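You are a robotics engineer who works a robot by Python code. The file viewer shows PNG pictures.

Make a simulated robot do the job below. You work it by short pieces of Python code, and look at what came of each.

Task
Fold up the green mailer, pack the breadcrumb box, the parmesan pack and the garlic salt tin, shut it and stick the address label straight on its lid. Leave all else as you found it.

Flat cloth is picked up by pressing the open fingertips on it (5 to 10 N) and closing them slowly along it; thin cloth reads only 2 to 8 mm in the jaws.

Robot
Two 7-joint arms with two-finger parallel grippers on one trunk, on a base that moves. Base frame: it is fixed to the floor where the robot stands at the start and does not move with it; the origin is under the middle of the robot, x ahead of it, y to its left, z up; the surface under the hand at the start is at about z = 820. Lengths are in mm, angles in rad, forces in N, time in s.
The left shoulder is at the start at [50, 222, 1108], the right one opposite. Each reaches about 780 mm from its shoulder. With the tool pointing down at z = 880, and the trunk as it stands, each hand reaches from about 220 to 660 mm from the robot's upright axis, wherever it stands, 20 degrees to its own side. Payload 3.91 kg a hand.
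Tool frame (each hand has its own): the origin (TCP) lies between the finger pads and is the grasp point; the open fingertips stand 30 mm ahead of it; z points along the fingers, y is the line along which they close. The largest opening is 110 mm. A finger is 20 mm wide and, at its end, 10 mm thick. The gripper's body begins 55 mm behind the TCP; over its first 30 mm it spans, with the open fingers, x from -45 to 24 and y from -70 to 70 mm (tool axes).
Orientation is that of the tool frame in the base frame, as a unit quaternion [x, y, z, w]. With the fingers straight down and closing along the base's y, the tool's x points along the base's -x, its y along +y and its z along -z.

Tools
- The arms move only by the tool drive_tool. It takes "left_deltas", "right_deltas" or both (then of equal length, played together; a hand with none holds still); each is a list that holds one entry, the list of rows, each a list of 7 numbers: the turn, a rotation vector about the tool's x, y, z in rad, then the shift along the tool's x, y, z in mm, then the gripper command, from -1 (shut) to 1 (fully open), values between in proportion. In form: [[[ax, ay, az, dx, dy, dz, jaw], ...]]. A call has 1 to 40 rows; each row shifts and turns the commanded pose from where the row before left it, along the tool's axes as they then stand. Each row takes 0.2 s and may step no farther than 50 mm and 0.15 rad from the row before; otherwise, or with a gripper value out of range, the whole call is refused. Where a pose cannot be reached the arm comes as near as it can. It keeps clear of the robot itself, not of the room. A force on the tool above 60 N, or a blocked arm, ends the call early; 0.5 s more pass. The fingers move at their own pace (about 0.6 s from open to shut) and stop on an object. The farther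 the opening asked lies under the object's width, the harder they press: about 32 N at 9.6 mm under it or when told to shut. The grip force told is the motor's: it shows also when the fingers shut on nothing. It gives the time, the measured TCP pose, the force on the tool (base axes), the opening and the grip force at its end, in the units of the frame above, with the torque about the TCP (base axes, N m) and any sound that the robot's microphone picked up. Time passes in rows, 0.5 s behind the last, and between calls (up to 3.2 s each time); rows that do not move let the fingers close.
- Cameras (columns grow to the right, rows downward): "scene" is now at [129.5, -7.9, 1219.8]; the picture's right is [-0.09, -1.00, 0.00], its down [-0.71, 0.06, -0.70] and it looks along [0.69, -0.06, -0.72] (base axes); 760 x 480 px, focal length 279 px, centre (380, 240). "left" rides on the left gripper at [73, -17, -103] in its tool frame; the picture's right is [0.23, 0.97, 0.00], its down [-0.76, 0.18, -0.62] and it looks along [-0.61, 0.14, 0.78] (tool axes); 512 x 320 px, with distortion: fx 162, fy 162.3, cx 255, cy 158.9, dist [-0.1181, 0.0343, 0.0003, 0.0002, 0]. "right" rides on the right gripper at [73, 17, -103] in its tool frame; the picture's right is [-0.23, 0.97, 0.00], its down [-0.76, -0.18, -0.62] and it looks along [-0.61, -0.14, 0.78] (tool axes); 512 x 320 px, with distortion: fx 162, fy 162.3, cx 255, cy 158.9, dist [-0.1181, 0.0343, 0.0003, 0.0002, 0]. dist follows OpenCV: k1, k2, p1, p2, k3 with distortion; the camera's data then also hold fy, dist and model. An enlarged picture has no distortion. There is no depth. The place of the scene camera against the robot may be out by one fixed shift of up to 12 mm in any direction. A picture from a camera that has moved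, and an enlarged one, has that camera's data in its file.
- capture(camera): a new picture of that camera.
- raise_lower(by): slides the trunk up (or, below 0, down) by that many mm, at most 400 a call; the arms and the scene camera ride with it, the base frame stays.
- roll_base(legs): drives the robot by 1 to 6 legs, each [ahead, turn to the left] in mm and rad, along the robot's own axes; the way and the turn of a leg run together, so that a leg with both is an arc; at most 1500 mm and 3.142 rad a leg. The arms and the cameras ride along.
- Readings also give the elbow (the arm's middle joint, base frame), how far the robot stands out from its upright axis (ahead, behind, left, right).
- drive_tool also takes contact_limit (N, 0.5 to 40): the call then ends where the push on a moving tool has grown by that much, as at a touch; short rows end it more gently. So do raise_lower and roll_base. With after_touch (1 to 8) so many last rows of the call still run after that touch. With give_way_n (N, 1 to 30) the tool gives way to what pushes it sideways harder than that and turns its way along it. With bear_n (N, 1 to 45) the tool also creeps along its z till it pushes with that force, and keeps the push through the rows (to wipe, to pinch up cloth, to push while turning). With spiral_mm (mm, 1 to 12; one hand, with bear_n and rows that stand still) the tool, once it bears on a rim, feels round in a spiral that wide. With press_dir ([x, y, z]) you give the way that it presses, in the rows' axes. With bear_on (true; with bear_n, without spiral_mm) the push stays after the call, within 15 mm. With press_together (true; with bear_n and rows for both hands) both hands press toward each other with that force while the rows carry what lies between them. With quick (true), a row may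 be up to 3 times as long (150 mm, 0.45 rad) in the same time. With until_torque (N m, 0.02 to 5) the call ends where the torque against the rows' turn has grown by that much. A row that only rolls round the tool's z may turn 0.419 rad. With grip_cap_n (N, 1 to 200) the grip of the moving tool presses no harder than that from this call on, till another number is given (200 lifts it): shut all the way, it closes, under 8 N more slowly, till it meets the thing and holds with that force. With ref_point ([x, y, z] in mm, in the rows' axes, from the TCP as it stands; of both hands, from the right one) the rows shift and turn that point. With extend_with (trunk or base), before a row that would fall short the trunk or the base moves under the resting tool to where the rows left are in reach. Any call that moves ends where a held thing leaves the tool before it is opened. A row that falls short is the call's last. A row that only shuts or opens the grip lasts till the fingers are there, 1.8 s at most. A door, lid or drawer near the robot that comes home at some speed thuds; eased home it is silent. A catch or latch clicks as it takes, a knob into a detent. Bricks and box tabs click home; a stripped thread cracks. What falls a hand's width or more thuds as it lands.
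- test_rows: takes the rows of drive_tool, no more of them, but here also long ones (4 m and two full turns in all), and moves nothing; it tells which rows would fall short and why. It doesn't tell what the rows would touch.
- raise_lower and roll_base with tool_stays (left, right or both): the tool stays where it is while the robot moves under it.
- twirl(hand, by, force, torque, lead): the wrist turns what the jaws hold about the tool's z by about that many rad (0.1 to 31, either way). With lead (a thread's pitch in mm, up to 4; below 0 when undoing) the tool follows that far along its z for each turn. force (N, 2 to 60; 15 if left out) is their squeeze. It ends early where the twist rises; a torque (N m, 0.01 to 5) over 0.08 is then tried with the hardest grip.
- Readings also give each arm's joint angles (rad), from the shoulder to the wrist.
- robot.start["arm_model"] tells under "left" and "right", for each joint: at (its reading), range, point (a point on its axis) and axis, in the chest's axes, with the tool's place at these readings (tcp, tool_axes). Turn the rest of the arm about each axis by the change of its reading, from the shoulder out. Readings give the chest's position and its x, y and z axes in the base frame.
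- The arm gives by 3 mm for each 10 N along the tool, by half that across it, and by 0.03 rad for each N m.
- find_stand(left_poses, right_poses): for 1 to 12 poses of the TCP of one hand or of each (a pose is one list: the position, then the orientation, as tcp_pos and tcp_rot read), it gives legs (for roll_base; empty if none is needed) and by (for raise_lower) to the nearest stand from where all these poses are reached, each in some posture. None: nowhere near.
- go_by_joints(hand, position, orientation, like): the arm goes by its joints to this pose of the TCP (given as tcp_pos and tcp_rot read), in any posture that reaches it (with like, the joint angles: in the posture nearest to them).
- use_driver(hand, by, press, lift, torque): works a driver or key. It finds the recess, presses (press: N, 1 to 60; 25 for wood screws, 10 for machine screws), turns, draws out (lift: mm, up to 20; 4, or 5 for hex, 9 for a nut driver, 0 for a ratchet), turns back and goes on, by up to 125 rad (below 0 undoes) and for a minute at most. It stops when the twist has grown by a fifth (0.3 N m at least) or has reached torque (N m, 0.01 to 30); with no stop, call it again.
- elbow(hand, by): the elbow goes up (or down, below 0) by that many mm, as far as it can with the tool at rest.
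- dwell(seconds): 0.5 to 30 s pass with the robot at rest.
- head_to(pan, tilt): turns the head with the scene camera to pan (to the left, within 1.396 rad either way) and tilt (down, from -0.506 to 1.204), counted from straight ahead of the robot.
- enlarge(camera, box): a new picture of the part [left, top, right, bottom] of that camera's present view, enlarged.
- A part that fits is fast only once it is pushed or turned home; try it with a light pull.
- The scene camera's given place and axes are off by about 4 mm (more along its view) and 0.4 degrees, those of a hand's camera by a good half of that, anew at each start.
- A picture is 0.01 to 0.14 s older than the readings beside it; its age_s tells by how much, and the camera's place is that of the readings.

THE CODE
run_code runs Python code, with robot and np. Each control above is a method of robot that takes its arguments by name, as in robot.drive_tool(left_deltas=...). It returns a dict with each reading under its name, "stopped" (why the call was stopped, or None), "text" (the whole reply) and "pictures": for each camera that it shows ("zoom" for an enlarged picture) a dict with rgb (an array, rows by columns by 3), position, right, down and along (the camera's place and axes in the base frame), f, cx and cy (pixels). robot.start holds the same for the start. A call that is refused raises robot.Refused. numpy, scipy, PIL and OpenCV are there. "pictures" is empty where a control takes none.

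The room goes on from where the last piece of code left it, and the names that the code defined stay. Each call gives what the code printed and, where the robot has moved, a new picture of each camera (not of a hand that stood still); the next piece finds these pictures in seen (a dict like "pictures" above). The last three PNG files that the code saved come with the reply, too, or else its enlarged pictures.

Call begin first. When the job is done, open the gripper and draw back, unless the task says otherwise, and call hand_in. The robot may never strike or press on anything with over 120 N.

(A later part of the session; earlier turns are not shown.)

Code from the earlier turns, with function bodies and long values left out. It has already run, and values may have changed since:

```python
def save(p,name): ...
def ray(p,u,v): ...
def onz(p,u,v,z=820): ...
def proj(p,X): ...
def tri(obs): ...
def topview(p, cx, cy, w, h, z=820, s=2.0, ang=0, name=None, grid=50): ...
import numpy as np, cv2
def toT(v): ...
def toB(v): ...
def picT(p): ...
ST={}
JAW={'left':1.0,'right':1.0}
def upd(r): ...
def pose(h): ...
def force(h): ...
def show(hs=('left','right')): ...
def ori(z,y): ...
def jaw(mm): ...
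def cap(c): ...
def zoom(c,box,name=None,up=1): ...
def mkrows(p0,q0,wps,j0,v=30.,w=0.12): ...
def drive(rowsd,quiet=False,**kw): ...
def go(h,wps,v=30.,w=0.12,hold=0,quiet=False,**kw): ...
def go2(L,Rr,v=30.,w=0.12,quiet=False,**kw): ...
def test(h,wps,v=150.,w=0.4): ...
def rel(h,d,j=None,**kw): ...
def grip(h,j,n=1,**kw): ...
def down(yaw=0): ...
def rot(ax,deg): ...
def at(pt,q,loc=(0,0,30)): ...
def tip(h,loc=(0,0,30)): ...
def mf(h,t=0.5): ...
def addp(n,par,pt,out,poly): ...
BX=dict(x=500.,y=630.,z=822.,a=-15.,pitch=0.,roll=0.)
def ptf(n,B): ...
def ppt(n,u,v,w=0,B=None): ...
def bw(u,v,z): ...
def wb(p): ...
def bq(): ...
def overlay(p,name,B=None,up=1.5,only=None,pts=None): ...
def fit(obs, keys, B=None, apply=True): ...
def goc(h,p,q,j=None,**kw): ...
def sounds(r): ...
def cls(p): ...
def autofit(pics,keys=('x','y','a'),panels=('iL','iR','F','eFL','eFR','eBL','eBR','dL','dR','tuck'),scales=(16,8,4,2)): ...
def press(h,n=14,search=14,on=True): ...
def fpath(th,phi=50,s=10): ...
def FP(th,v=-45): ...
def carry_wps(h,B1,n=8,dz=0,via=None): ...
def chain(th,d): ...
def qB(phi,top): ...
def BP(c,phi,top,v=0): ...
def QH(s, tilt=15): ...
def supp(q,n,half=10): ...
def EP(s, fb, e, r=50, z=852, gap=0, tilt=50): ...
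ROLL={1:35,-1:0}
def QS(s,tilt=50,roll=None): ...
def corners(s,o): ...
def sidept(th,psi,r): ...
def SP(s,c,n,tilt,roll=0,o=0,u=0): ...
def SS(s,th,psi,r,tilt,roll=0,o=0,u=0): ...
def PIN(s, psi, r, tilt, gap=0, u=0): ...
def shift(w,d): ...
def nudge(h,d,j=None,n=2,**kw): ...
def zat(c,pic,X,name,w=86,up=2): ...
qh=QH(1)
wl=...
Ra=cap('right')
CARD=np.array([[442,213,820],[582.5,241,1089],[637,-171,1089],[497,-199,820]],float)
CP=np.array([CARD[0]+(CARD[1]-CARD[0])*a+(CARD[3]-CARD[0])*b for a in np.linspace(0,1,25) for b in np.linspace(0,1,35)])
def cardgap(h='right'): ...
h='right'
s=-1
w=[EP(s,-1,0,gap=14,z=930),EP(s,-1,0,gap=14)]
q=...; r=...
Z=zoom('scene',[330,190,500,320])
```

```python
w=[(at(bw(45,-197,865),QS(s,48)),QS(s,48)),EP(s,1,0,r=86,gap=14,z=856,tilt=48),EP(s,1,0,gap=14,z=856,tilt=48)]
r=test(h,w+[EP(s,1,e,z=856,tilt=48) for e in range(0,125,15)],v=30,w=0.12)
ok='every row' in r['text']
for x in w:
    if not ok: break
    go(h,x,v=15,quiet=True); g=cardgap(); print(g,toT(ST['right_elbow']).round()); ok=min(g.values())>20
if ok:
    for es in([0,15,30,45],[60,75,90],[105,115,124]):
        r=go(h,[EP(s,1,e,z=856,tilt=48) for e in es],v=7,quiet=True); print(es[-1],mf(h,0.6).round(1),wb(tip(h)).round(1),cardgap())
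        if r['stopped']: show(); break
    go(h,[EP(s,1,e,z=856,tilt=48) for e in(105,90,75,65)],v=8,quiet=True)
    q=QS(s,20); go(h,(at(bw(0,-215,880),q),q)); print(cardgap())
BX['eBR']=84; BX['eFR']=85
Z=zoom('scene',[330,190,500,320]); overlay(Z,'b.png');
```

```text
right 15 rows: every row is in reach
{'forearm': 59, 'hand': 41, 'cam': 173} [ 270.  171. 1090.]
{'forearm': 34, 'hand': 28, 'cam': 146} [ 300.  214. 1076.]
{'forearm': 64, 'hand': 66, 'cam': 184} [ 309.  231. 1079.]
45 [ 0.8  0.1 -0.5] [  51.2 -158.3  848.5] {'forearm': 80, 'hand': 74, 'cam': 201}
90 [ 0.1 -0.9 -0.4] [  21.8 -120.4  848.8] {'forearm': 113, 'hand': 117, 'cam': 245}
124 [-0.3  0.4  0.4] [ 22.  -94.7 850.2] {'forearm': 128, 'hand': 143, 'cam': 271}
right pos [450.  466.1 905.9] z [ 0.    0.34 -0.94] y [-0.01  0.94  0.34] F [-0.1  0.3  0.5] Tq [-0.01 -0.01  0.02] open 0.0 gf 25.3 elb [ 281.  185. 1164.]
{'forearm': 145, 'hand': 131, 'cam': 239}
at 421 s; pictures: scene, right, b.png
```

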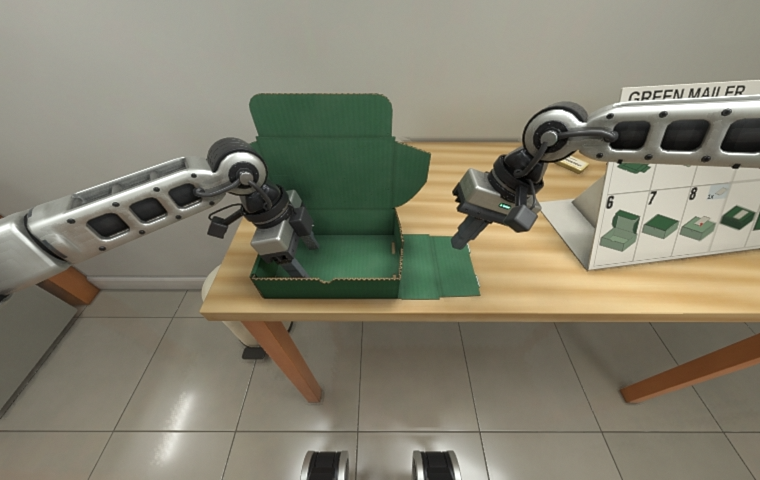

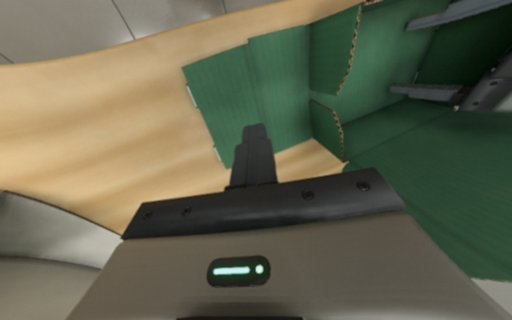

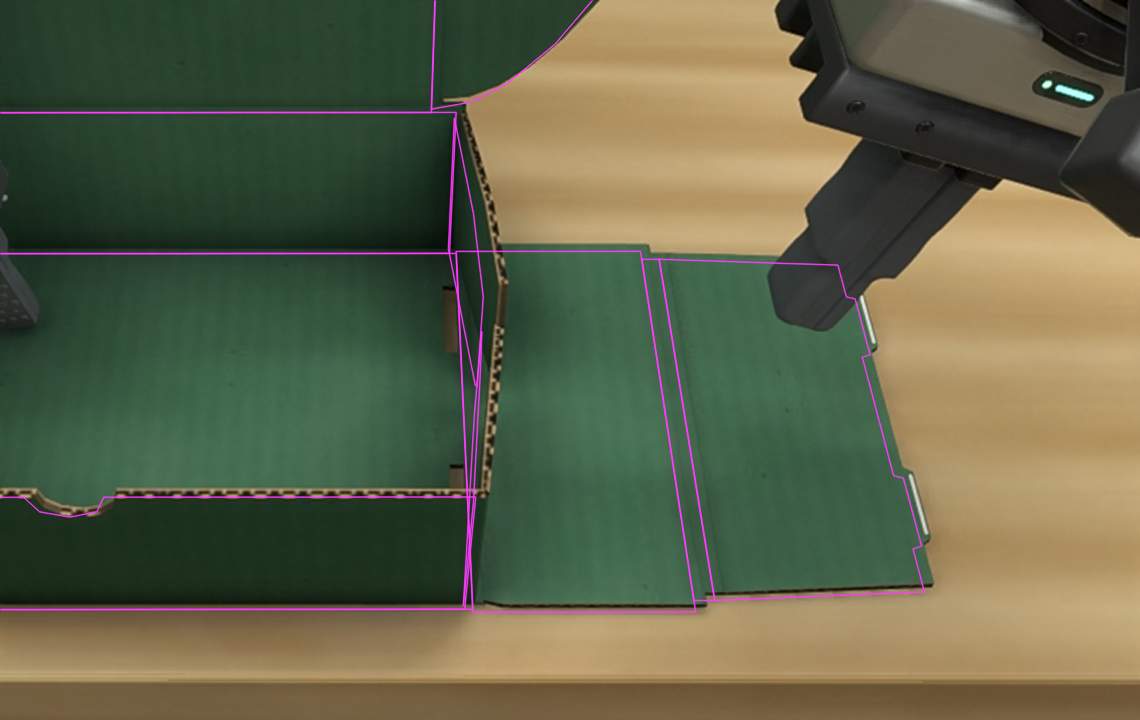

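```python
q=QS(-1,4,0); o=70; LO=(0,-o/2,30)
go(h,(at(bw(0,-267,850),q,LO),q,jaw(o)),quiet=True)
goc(h,at(bw(0,-267,830),q,LO),q)
r=rel(h,[0,0,-14],v=1.2,contact_limit=2.5); print(wb(tip(h,LO)).round(1))
nudge(h,[0,0,0.3]); print(force(h).round(1),wb(tip(h,LO)).round(1))
p,qq=pose(h); dd=qq.inv().apply(bq().apply([0,1.0,0]))
r=drive({h:[[0,0,0,*map(float,dd),JAW[h]]]*15},contact_limit=4); print(wb(tip(h,LO)).round(1))
zoom('right',[170,80,330,180],'a.png',2);
```

```text
right pos [450.4 455.2 861.4] z [ 0.    0.07 -1.  ] y [-0.01  1.    0.07] F [ 1.2  0.2 -0.7] Tq [ 0.03  0.02 -0.01] open 69.9 gf 0.0 elb [ 308.  223. 1169.]
right pos [452.6 455.1 853.8] z [-0.    0.07 -1.  ] y [-0.    1.    0.07] F [-0.1  0.8  1.1] Tq [-0.02 -0.04  0.01] open 69.9 gf 0.1 elb [ 311.  223. 1163.]
STOPPED: stopped in row 10 (right hand): the force on the tool changed by as much as was asked; the commanded pose now lies on the row's line, as far along as the tool got
[   2.2 -270.4  821.5]
[ 0.9 -0.4  1.7] [   1.9 -267.4  820.4]
right pos [449.7 466.8 853.6] z [-0.    0.07 -1.  ] y [-0.    1.    0.07] F [-0.3  0.1  1.8] Tq [-0.1  -0.01 -0.06] open 70.0 gf 1.0 elb [ 318.  230. 1166.]
STOPPED: stopped in row 15 (right hand): the force on the tool changed by as much as was asked; the commanded pose now lies on the row's line, as far along as the tool got
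[-6.000e-01 -2.586e+02  8.213e+02]
at 431 s; pictures: scene, right, a.png
```

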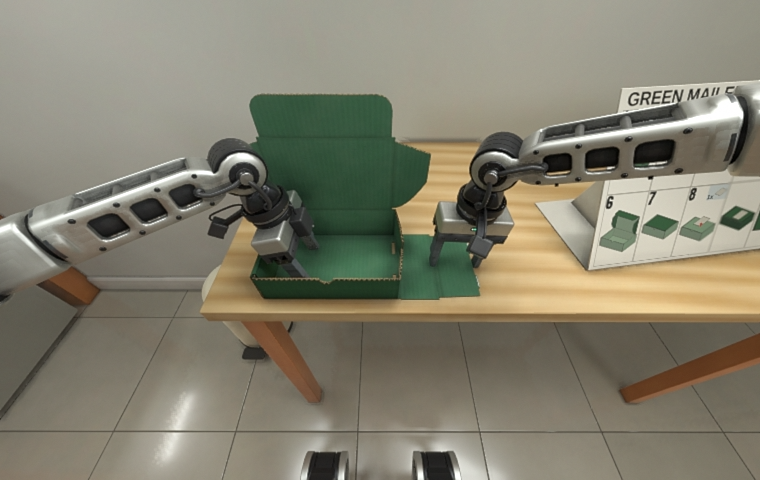

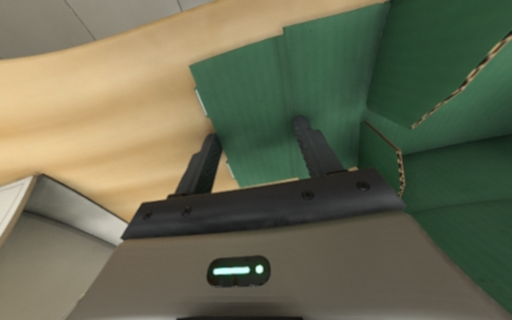

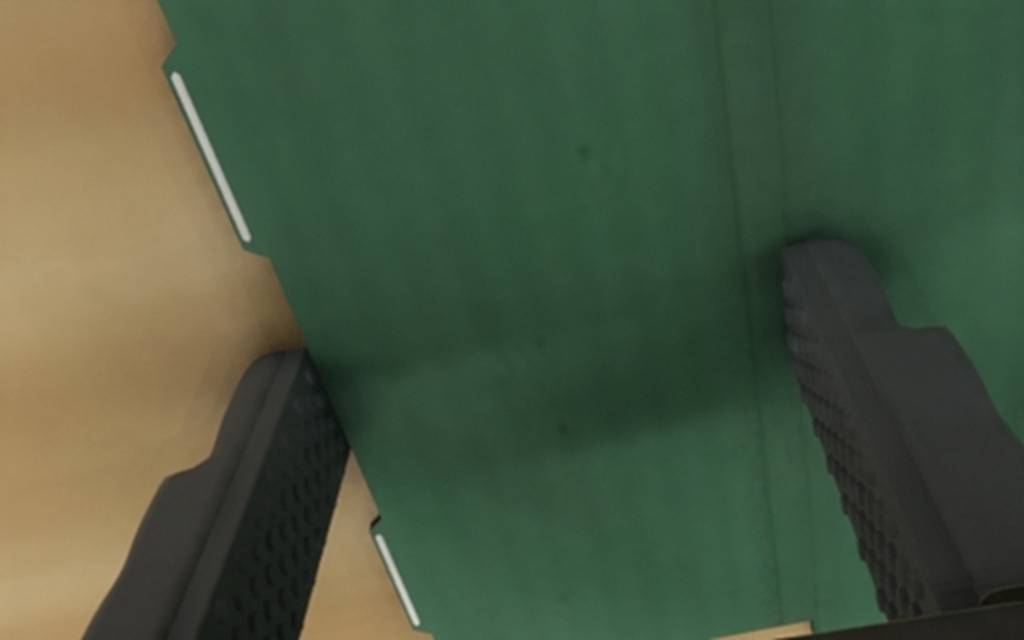

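```python
p,qq=pose(h); pd=qq.inv().apply(bq().apply([0,1,0])).tolist()
def arcrows(l0,l1,n,Rr=70):
    L=np.radians(np.linspace(l0,l1,n+1)); P=np.stack([0*L,Rr*(1-np.cos(L)),Rr*np.sin(L)],1)
    return [[0,0,0,*map(float,qq.inv().apply(bq().apply(d))),JAW[h]] for d in np.diff(P,axis=0)]
Z0=[[0,0,0,0,0,0,JAW[h]]]
r=drive({h:Z0*4+arcrows(0,30,12)},bear_n=5,press_dir=pd); print(wb(tip(h,LO)).round(1))
zoom('scene',[380,200,520,310],'a.png',1.2);
```

```text
right pos [450.6 473.6 885.8] z [-0.    0.06 -1.  ] y [-0.    1.    0.06] F [ 0.2 -5.   0.6] Tq [-0.16  0.01  0.  ] open 71.0 gf 2.6 elb [ 314.  234. 1179.]
[ 2.000e-01 -2.520e+02  8.537e+02]
at 435 s; pictures: scene, right, a.png
```

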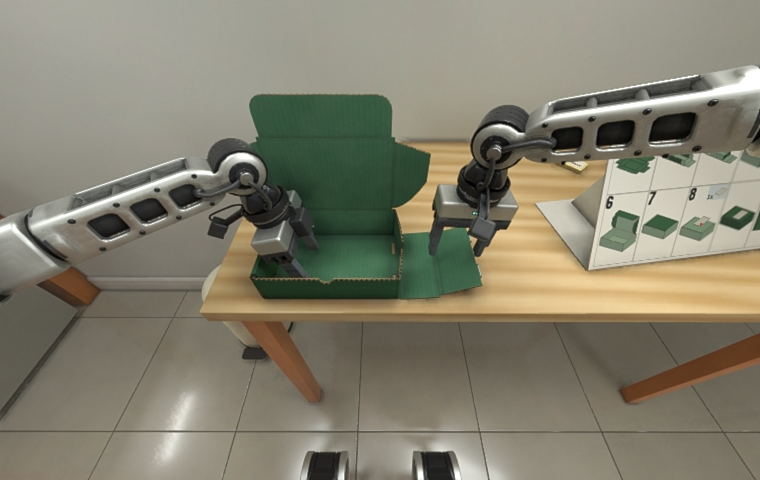

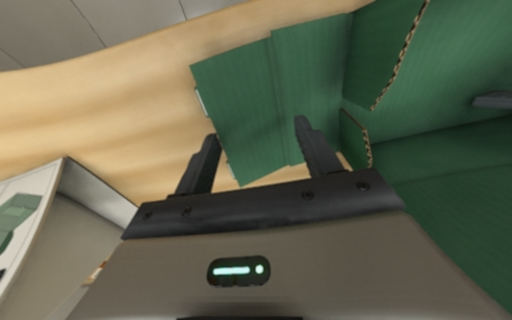

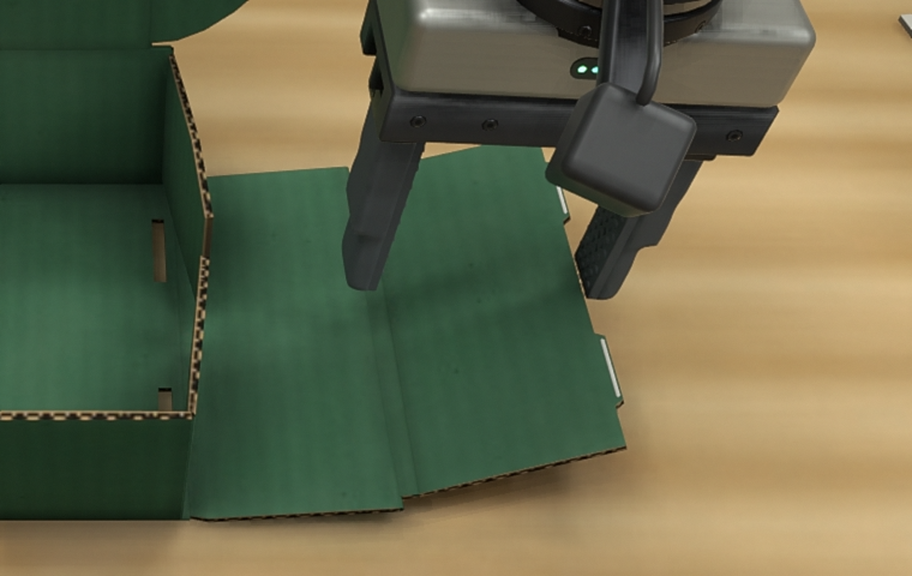

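```python
def edgept(th,lam):
    t=np.radians(th); l=np.radians(th+lam); return np.array([72.25*np.cos(t)+70*np.cos(l),72.25*np.sin(t)+70*np.sin(l)])
w=[]
for th,lam in[(9,24),(13,32),(19,38),(26,42),(33,44),(38,44)]:
    c=edgept(th,lam); w.append((at(bw(0,-(116+c[0]+0.5),821.5+c[1]-2-min(6,th/5)),qq,LO),qq))
r=go(h,w,v=5); print(wb(tip(h,LO)).round(1))
zoom('scene',[380,170,520,310],'a.png',1.2)
rel(h,[0,-30,3],v=8,quiet=True); rel(h,[0,-20,25],v=10,quiet=True); rel(h,[0,-60,10],v=15,j=-1.0)
BX.update(oR=14,sR=3,iR=3)
Z=zoom('scene',[330,170,520,320]); overlay(Z,'b.png'); print(cardgap())
```

```text
right pos [450.7 544.8 962.1] z [-0.    0.07 -1.  ] y [-0.    1.    0.07] F [-0.5  0.3 -0.3] Tq [ 0.01 -0.02  0.01] open 70.2 gf 0.1 elb [ 330.  278. 1211.]
[ 7.000e-01 -1.806e+02  9.298e+02]
right pos [450.6 434.6 998.2] z [ 0.    0.07 -1.  ] y [-0.01  1.    0.07] F [-1.  -0.5  0.3] Tq [0.   0.03 0.  ] open 41.8 gf 0.3 elb [ 279.  194. 1223.]
{'forearm': 188, 'hand': 149, 'cam': 261}
at 445 s; pictures: scene, right, a.png, b.png
```

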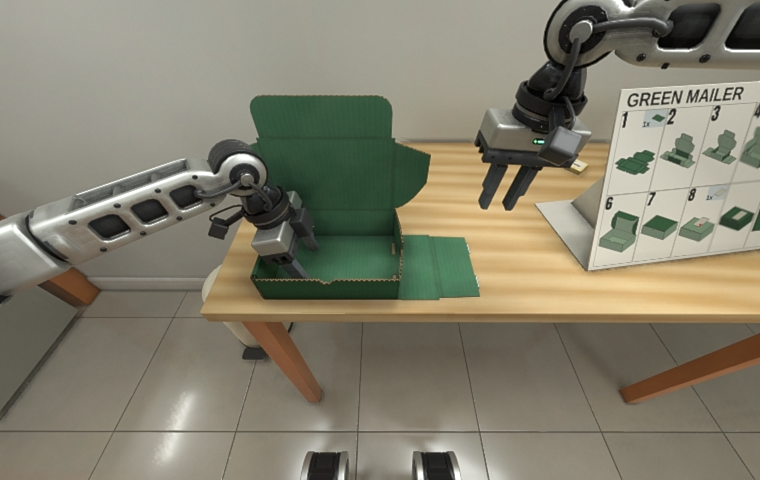

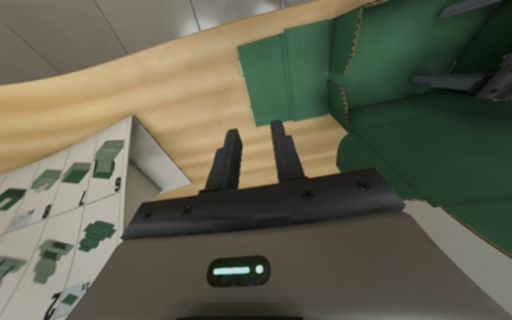

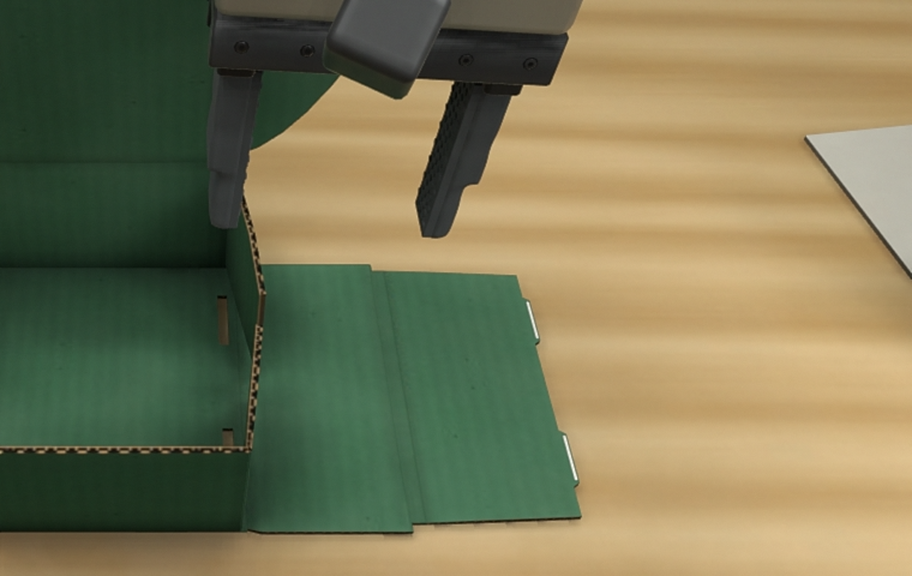

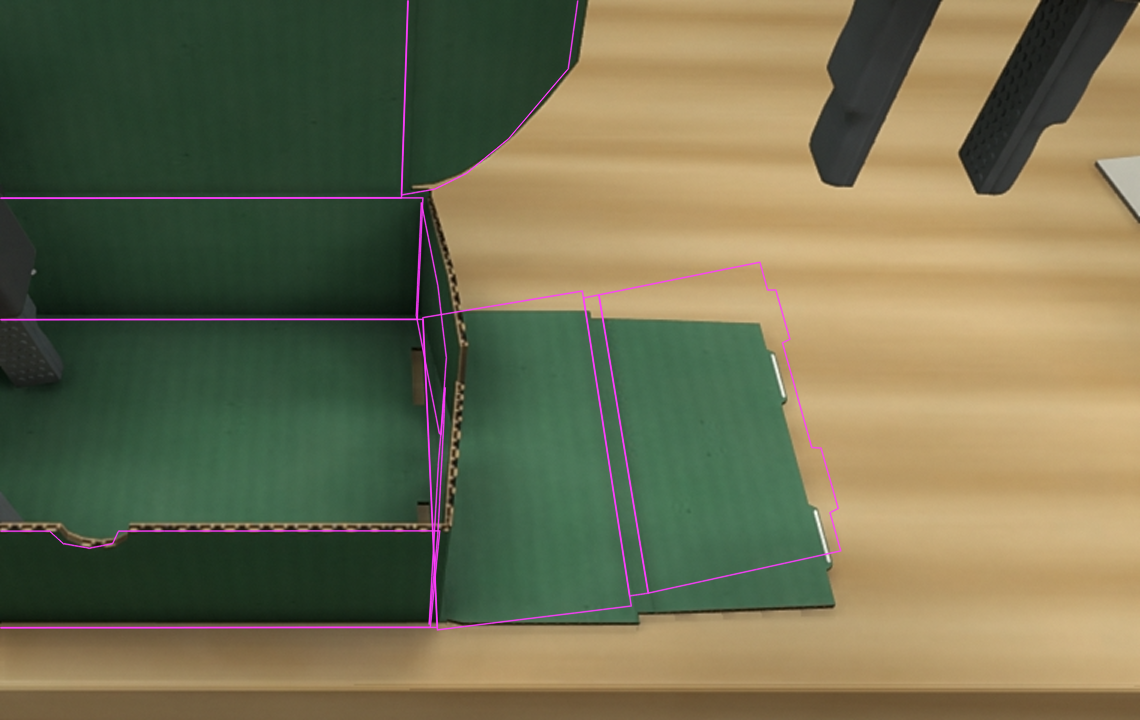

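```python
BX.update(oR=0,sR=0,iR=0)
q=QS(-1,4,0)
go(h,(at(bw(0,-266,860),q,LO),q,jaw(o)),quiet=True)
goc(h,at(bw(0,-265,829),q,LO),q)
r=rel(h,[0,0,-14],v=1.2,contact_limit=2.5,quiet=True); print(wb(tip(h,LO)).round(1))
p,qq=pose(h); dd=qq.inv().apply(bq().apply([0,1.0,0])); pd=dd.tolist()
r=drive({h:[[0,0,0,*map(float,dd),JAW[h]]]*15},contact_limit=4,quiet=True); print(wb(tip(h,LO)).round(1),r['stopped'] is not None)
Z0=[[0,0,0,0,0,0,JAW[h]]]
if r['stopped']:
    r=drive({h:Z0*4+arcrows(0,62,22)},bear_n=5,press_dir=pd); print(wb(tip(h,LO)).round(1))
zoom('scene',[380,180,520,310],'a.png',1.2);
```

```text
right pos [450.5 461.5 863. ] z [-0.01  0.07 -1.  ] y [-0.01  1.    0.07] F [ 0.1 -0.2 -0.2] Tq [ 0.    0.   -0.03] open 70.0 gf 0.1 elb [ 313.  223. 1163.]
[  -0.  -264.7  821.1]
[ 2.000e-01 -2.573e+02  8.207e+02] True
right pos [449.2 509.6 914.6] z [-0.01  0.07 -1.  ] y [-0.01  1.    0.07] F [0.7 0.1 0. ] Tq [-0.03 -0.02 -0.01] open 69.7 gf 0.0 elb [ 324.  253. 1186.]
[  -1.  -215.6  882.2]
at 460 s; pictures: scene, right, a.png
```

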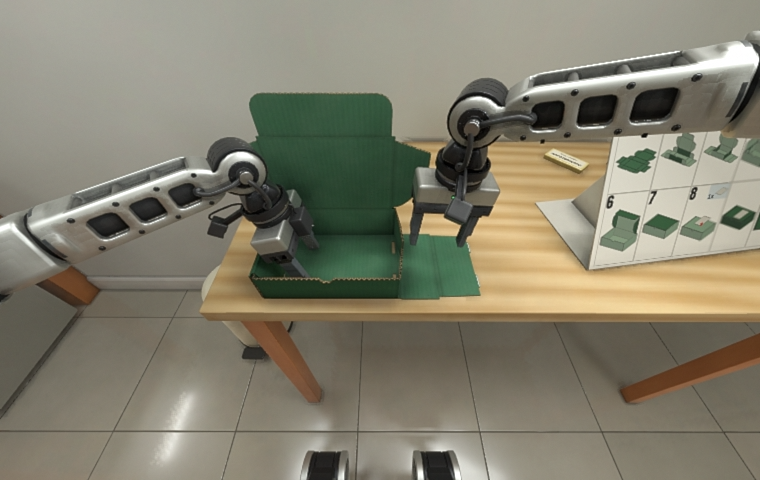

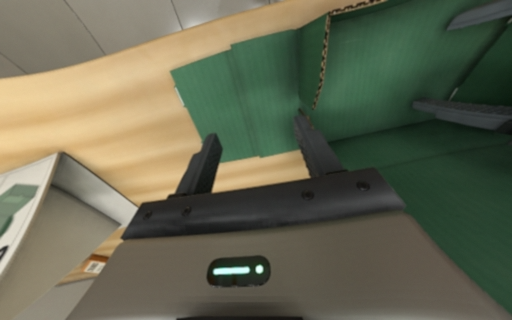

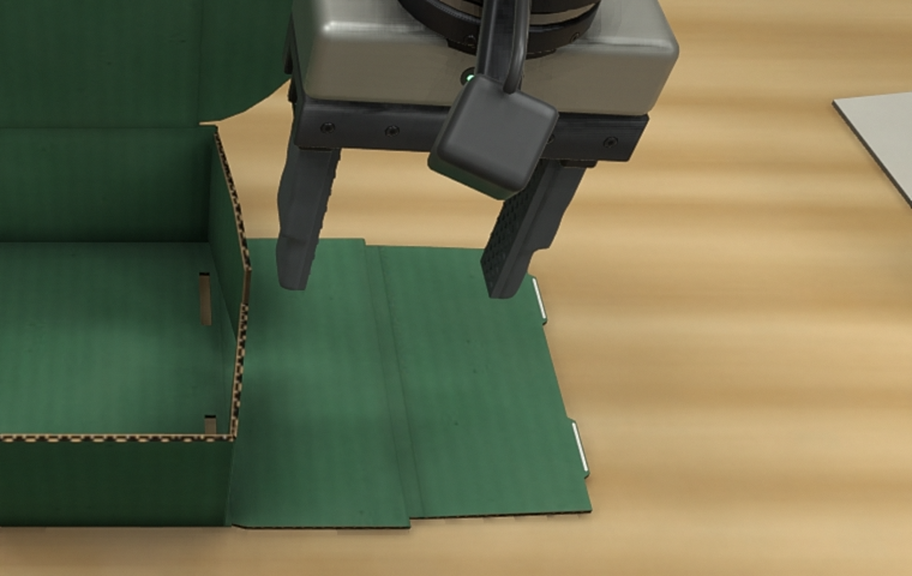

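```python
q=QS(-1,3,0); o=84; LO=(0,-o/2,30)
go(h,(at(bw(0,-266,880),q,LO),q,jaw(o)),quiet=True)
goc(h,at(bw(0,-265,829),q,LO),q)
r=rel(h,[0,0,-14],v=1.2,contact_limit=2.5,quiet=True); print(wb(tip(h,LO)).round(1))
p,qq=pose(h); dd=qq.inv().apply(bq().apply([0,1.0,0])); pd=dd.tolist()
r=drive({h:[[0,0,0,*map(float,dd),JAW[h]]]*15},contact_limit=4,quiet=True); print(wb(tip(h,LO)).round(1),r['stopped'] is not None)
Z0=[[0,0,0,0,0,0,JAW[h]]]
def epos(l,extra=0):
    l=np.radians(l); R2=66-extra
    return np.array([0,-(6.5*np.cos(l/2)+R2*np.cos(l)+1.0*np.sin(l)),6.5*np.sin(l/2)+R2*np.sin(l)-1.0*np.cos(l)])
def erows(l0,l1,n):
    P=np.array([epos(l,l/40) for l in np.linspace(l0,l1,n+1)])
    return [[0,0,0,*map(float,qq.inv().apply(bq().apply(d))),JAW[h]] for d in np.diff(P,axis=0)]
if r['stopped']:
    r=drive({h:Z0*6},bear_n=9,press_dir=pd,quiet=True); print(force(h).round(1))
    for l0,l1 in[(0,15),(15,30),(30,45),(45,60),(60,75)]:
        r=drive({h:erows(l0,l1,5)+Z0*2},quiet=True); print(l1,force(h).round(1),wb(tip(h,LO)).round(1),force('left').round(1))
        if np.linalg.norm(force(h))<1.8: break
zoom('scene',[380,180,520,310],'a.png',1.2);
```

```text
right pos [450.6 466.1 859.4] z [ 0.    0.06 -1.  ] y [-0.    1.    0.06] F [-1.1  0.7  0.7] Tq [0.01 0.01 0.03] open 84.1 gf 0.1 elb [ 311.  224. 1156.]
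[  -1.9 -265.9  820.5]
[  -1.3 -257.7  820.5] True
[ 0.7 -9.  -0.2]
15 [ 0.6 -8.2  0.6] [  -1.2 -253.7  838.9] [-2.9  2.2 16.7]
30 [-0.4 -0.1 -0.3] [  -2.5 -242.3  855.6] [-1.9  2.3 17.4]
at 472 s; pictures: scene, right, a.png
```

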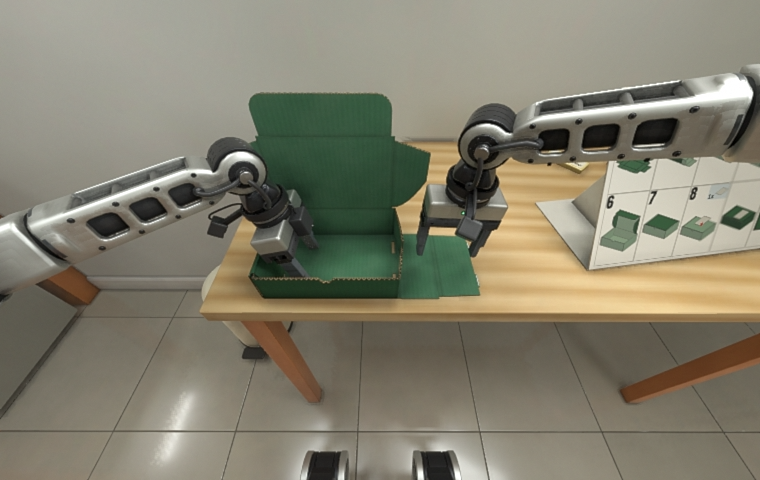

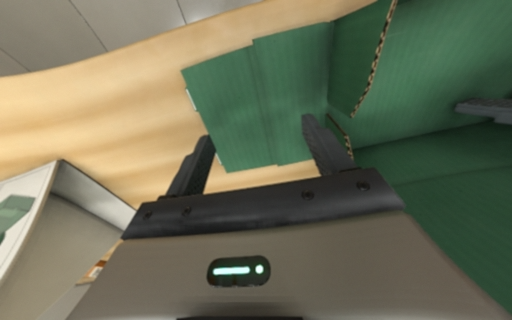

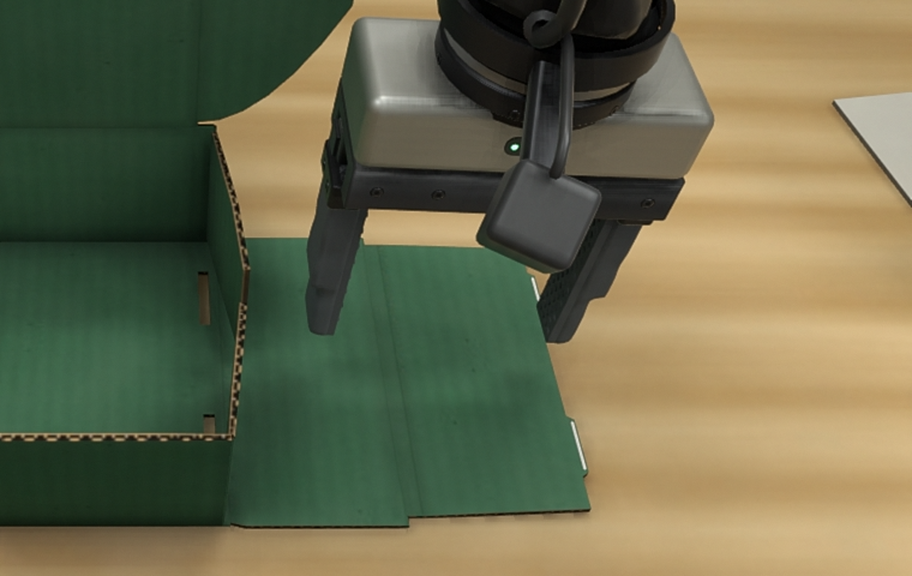

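```python
qr=QS(-1,42,0)
go('right',[(at(bw(-10,-275,880),QS(-1,20,0)),QS(-1,20,0),-1.0)],quiet=True)
rel('left',[0,5,90],v=20,quiet=True,j=jaw(34))
q=bq()*down(270)
go('left',(at(bw(-76,40,915),q),q),quiet=True)
goc('left',at(bw(-76.5,40,903),q),q)
La=cap('left'); overlay(La,'a.png',up=2.5); Ra=cap('right'); autofit([Ra],panels=('iR','oR'),scales=(4,2)); overlay(Ra,'b.png',up=2.5);
```

```text
left pos [373.1 731.2 934. ] z [-0.    0.01 -1.  ] y [ 1.  0. -0.] F [-0.1 -0.  -0.2] Tq [0.03 0.02 0.02] open 33.4 gf 0.1 elb [ 291. 1001. 1067.]
{'x': 451.5, 'y': 693.6, 'a': 0.2} score 32
at 479 s; pictures: scene, right, left, a.png, b.png
```

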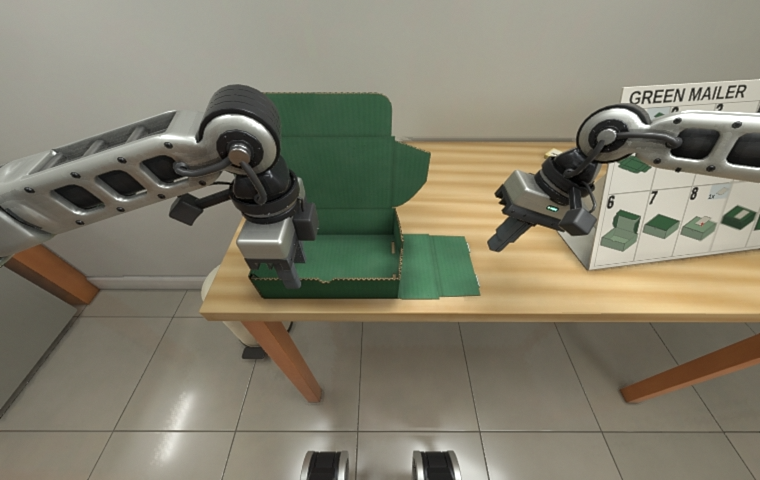

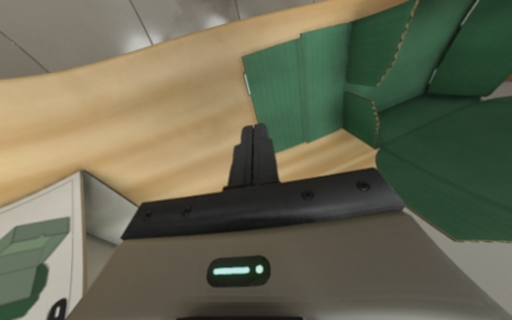

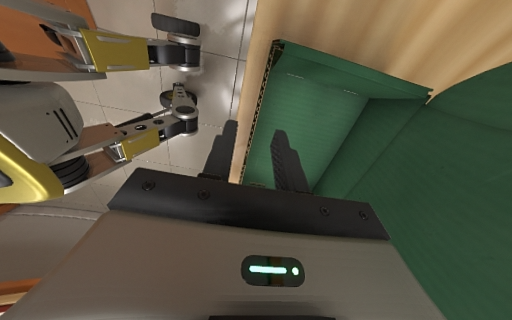

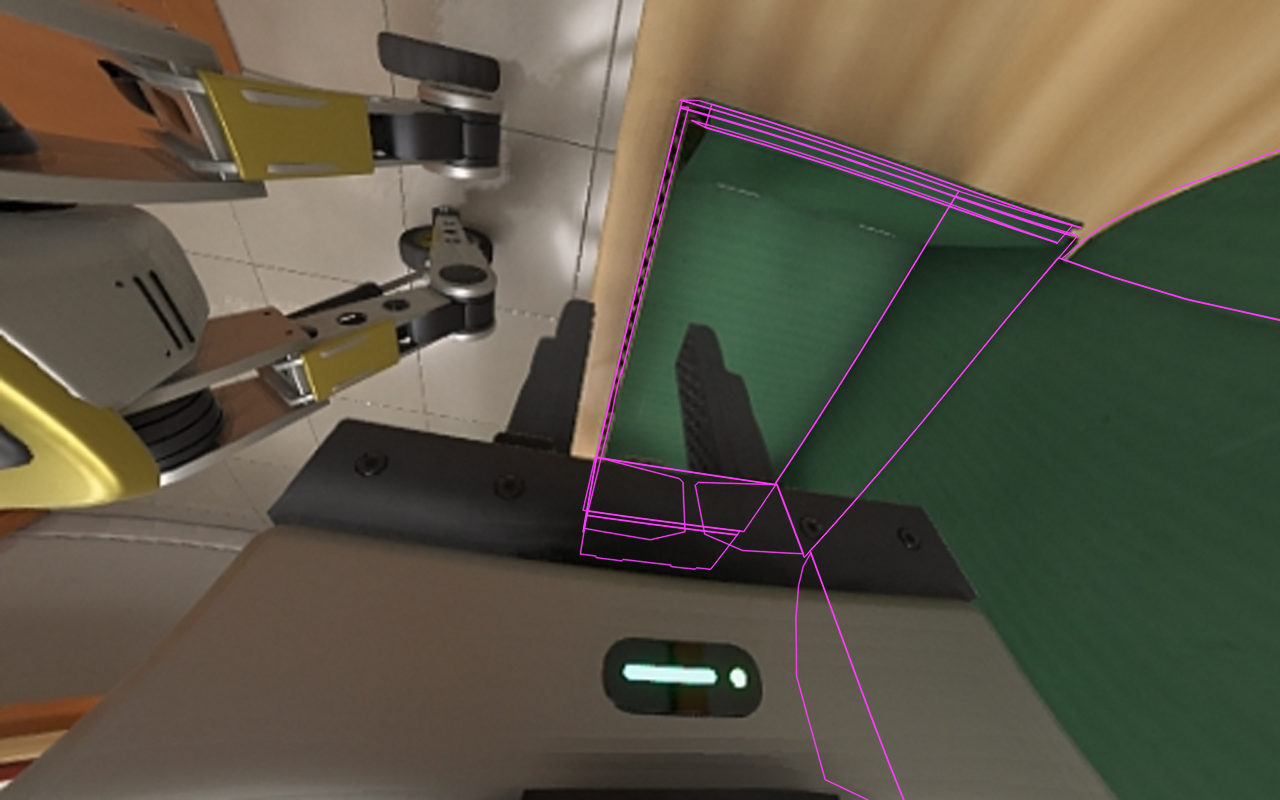

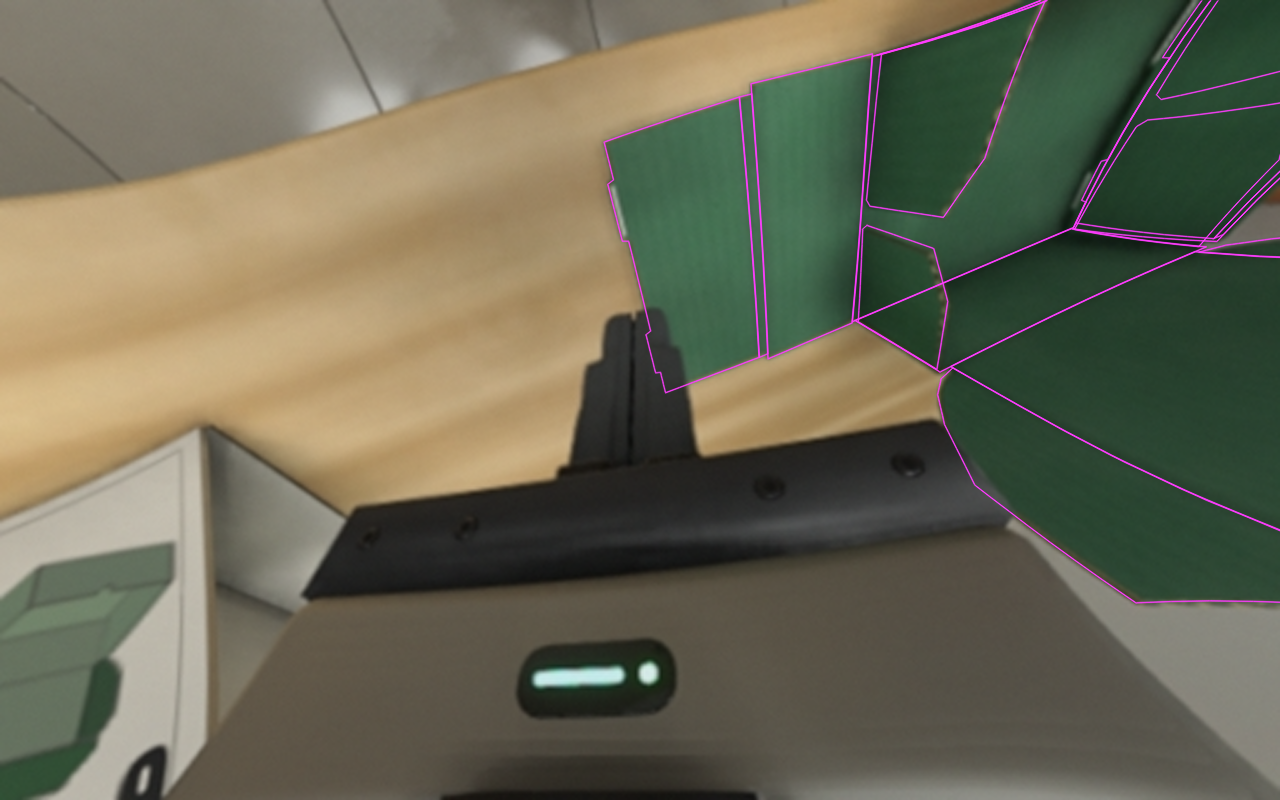

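```python
BX.update(x=450.5,y=693,a=0.2)
q=bq()*down(270)
go('left',(at(bw(-75.5,40,848),q),q),v=12,quiet=True)
grip('left',-1.0,grip_cap_n=20); grip('left',-1.0,n=3)
PL,QL=pose('left'); piv=bw(0,117.5,820)
def tiltw(deg):
    Q=rot(bq().apply([1,0,0]),deg); return (piv+Q.apply(PL-piv),Q*QL)
go('left',[tiltw(-3),tiltw(-6),tiltw(-9)],v=4,w=0.025)
s=-1;h='right'
w=[SP(s,(158,40),(0,-1),42,0,u=-10),SP(s,(156,16),(0,-1),42,0,u=-10)]
go(h,w[0],v=15,quiet=True); print(cardgap()); goc(h,*w[1][:2],v=8); print(cardgap())
zoom('scene',[330,170,540,320],'a.png',1.2);
```

```text
left pos [375.8 732.7 876.3] z [ 0. -0. -1.] y [1. 0. 0.] F [-0.1  0.3 -0.2] Tq [ 0.02  0.01 -0.02] open 2.3 gf 19.5 elb [ 277. 1001. 1043.]
left pos [375.8 732.7 876.3] z [ 0. -0. -1.] y [1. 0. 0.] F [-0.2  0.1  0.3] Tq [ 0.01 -0.01 -0.02] open 2.3 gf 19.9 elb [ 277. 1001. 1043.]
left pos [373.4 743.4 888.8] z [ 0.01 -0.15 -0.99] y [1.   0.   0.01] F [-0.6  0.2 -0.2] Tq [0.12 0.   0.03] open 2.3 gf 19.4 elb [ 250. 1033. 1045.]
{'forearm': 52, 'hand': 32, 'cam': 154}
right pos [441.2 393.  853.6] z [-0.    0.67 -0.74] y [-0.    0.74  0.67] F [0.4 0.2 0.2] Tq [ 0.01  0.   -0.03] open 0.1 gf 0.0 elb [ 211.  130. 1098.]
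{'forearm': 40, 'hand': 20, 'cam': 143}
at 490 s; pictures: scene, right, left, a.png
```

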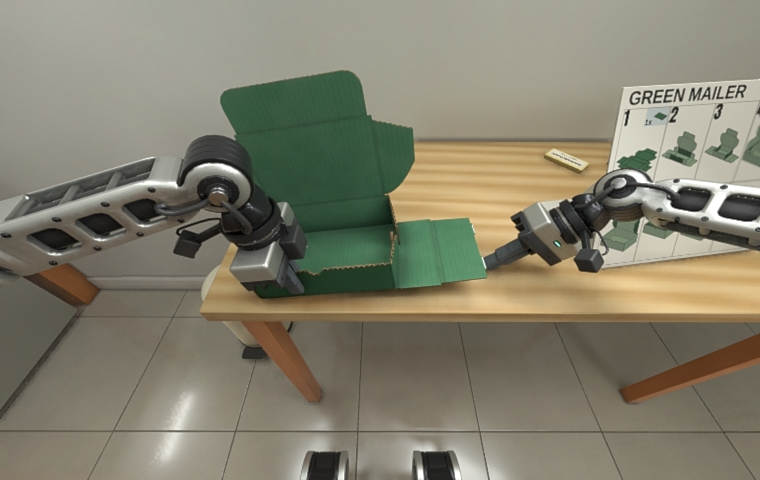

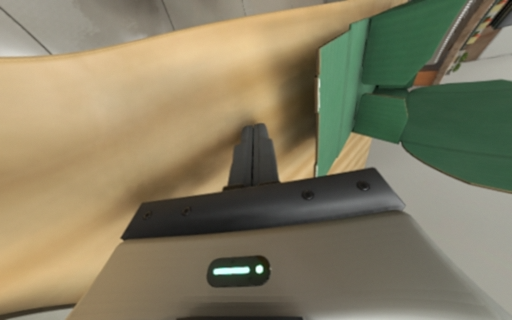

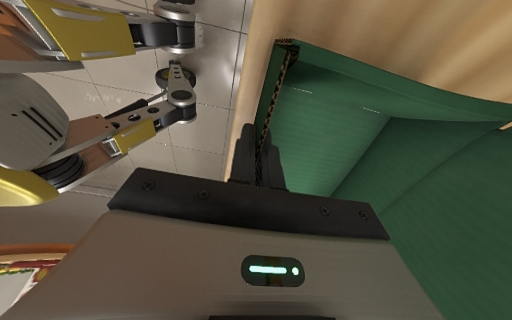

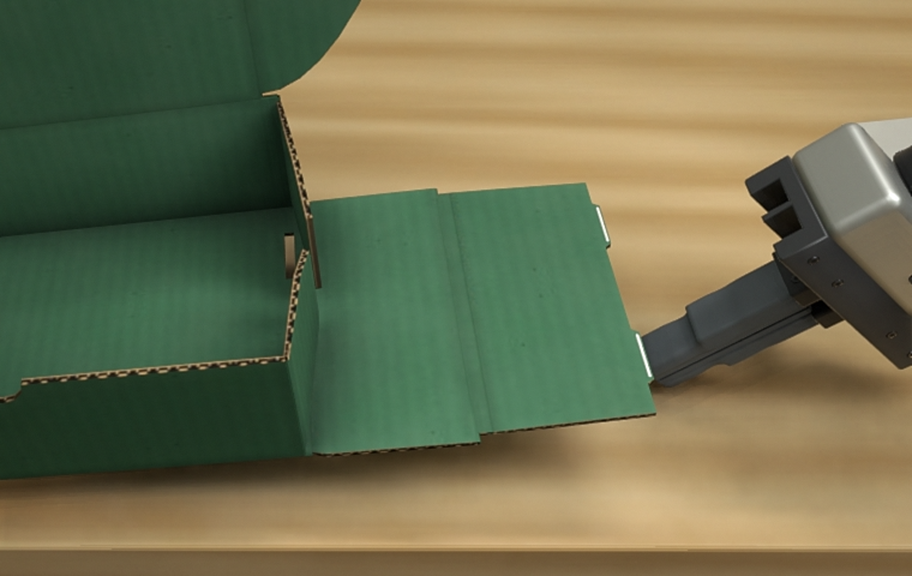

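```python
go(h,SP(s,(124,16),(0,-1),42,0,u=-8),v=8)
go('left',[tiltw(-6),tiltw(-3),tiltw(0)],v=4,w=0.025)
for i in range(4):
    if force('left')[2]>5: break
    nudge('left',[0,0,-1.2]); print(force('left').round(1))
W1=[SS(s,15,13,52,45,0,u=-5),SS(s,28,18,46,50,0),SS(s,40,18,40,52,0),SS(s,55,18,35,55,0)]
for w in W1:
    r=go(h,w,v=7,w=0.08,quiet=True); print(force(h).round(1),cardgap(),force('left').round(1))
zoom('scene',[330,170,540,320],'a.png',1.2);
```

```text
right pos [442.9 425.6 852.8] z [-0.01  0.66 -0.75] y [-0.    0.75  0.66] F [ 0.3 -0.4  0.5] Tq [ 0.02  0.01 -0.02] open 0.1 gf 0.0 elb [ 227.  142. 1103.]
left pos [376.9 732.5 877. ] z [ 0.   -0.01 -1.  ] y [1. 0. 0.] F [-0.4  0.4  1.7] Tq [0.07 0.03 0.03] open 2.3 gf 19.3 elb [ 278. 1009. 1041.]
[-1.2 -0.6  7.2]
[-0.7 -1.1 -0.4] {'forearm': 58, 'hand': 38, 'cam': 168} [ 1.5 -0.1  7.3]
[-0.1 -1.7 -0.9] {'forearm': 62, 'hand': 42, 'cam': 175} [0.5 0.6 5.6]
[-1.  -1.5 -0.5] {'forearm': 74, 'hand': 54, 'cam': 190} [1.6 0.6 6.5]
[ 0.2 -1.9  0.2] {'forearm': 89, 'hand': 69, 'cam': 208} [-0.1  1.3  5.9]
at 500 s; pictures: scene, right, left, a.png
```

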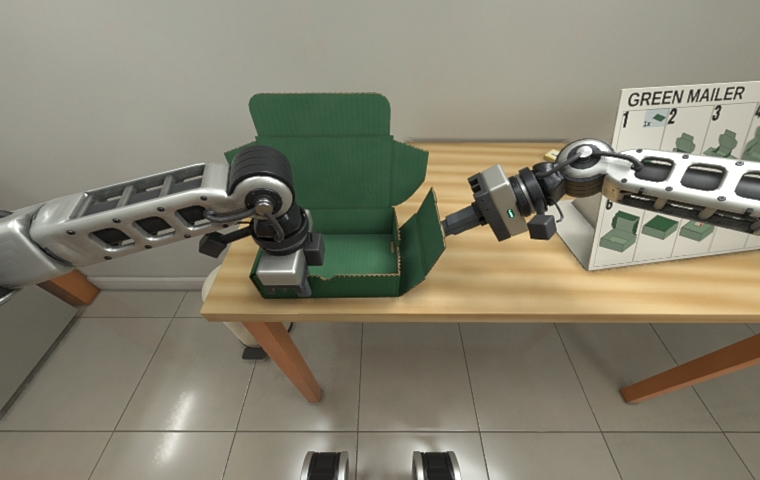

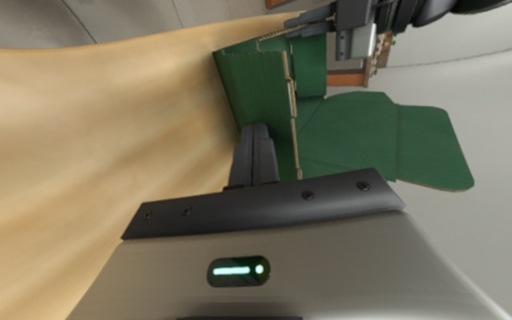

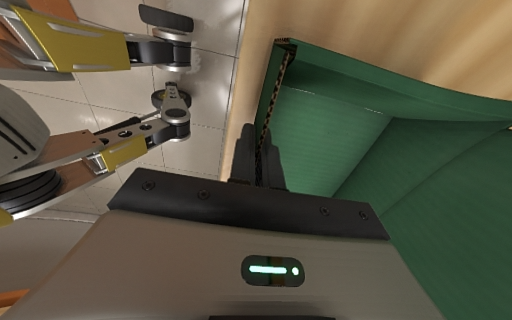

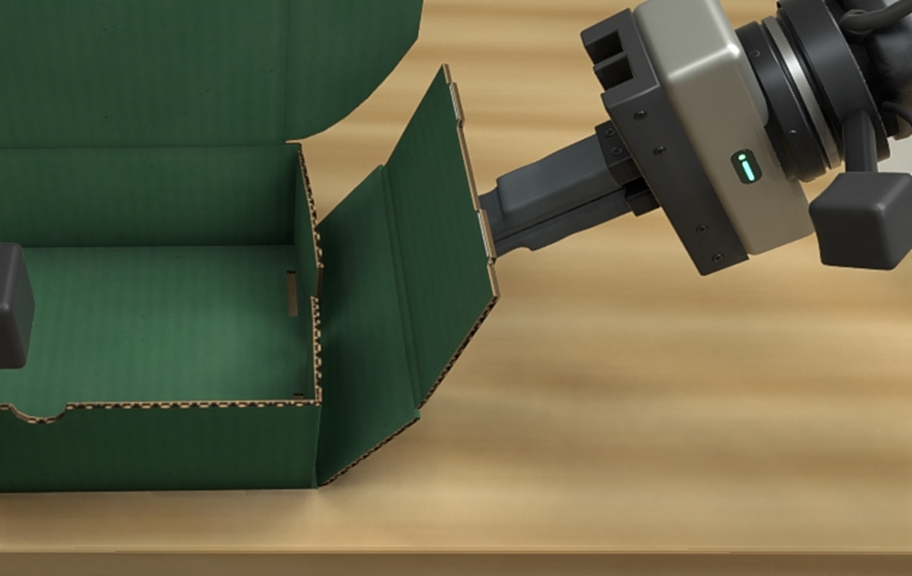

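```python
go(h,[SS(s,40,10,40,48,0),SS(s,25,0,45,45,0),SS(s,17,0,48,42,0)],v=8,quiet=True); print(cardgap())
grip('left',jaw(30),n=2,quiet=True)
rel('left',[0,0,65],v=20,quiet=True)
qh=QH(1,20)
go('left',[(at(bw(-5,5,915),qh),qh,jaw(70))],quiet=True)
goc('left',at(bw(-5,5,836),qh),qh,v=15)
press('left',18)
La=cap('left'); Ra=cap('right'); BX.update(oR=27,sR=0,iR=0,y=695)
overlay(La,'a.png',up=2.5); overlay(Ra,'b.png',up=2.5)
Z=zoom('scene',[220,170,500,345]); overlay(Z,'c.png');
```

```text
{'forearm': 61, 'hand': 41, 'cam': 169}
left pos [445.1 710.5 863.7] z [ 0.   -0.34 -0.94] y [ 1.    0.01 -0.  ] F [-0.3 -0.8  0.2] Tq [ 0.04  0.   -0.03] open 69.9 gf 0.0 elb [ 268. 1002. 1021.]
touch at tip [445.5 700.  825.7]
left pos [445.5 710.3 853.6] z [ 0.   -0.34 -0.94] y [ 1.    0.01 -0.  ] F [-4.6  3.2 18.4] Tq [0.12 0.05 0.05] open 69.9 gf 0.1 elb [ 264.  998. 1018.]
at 513 s; pictures: scene, right, left, a.png, b.png, c.png
```

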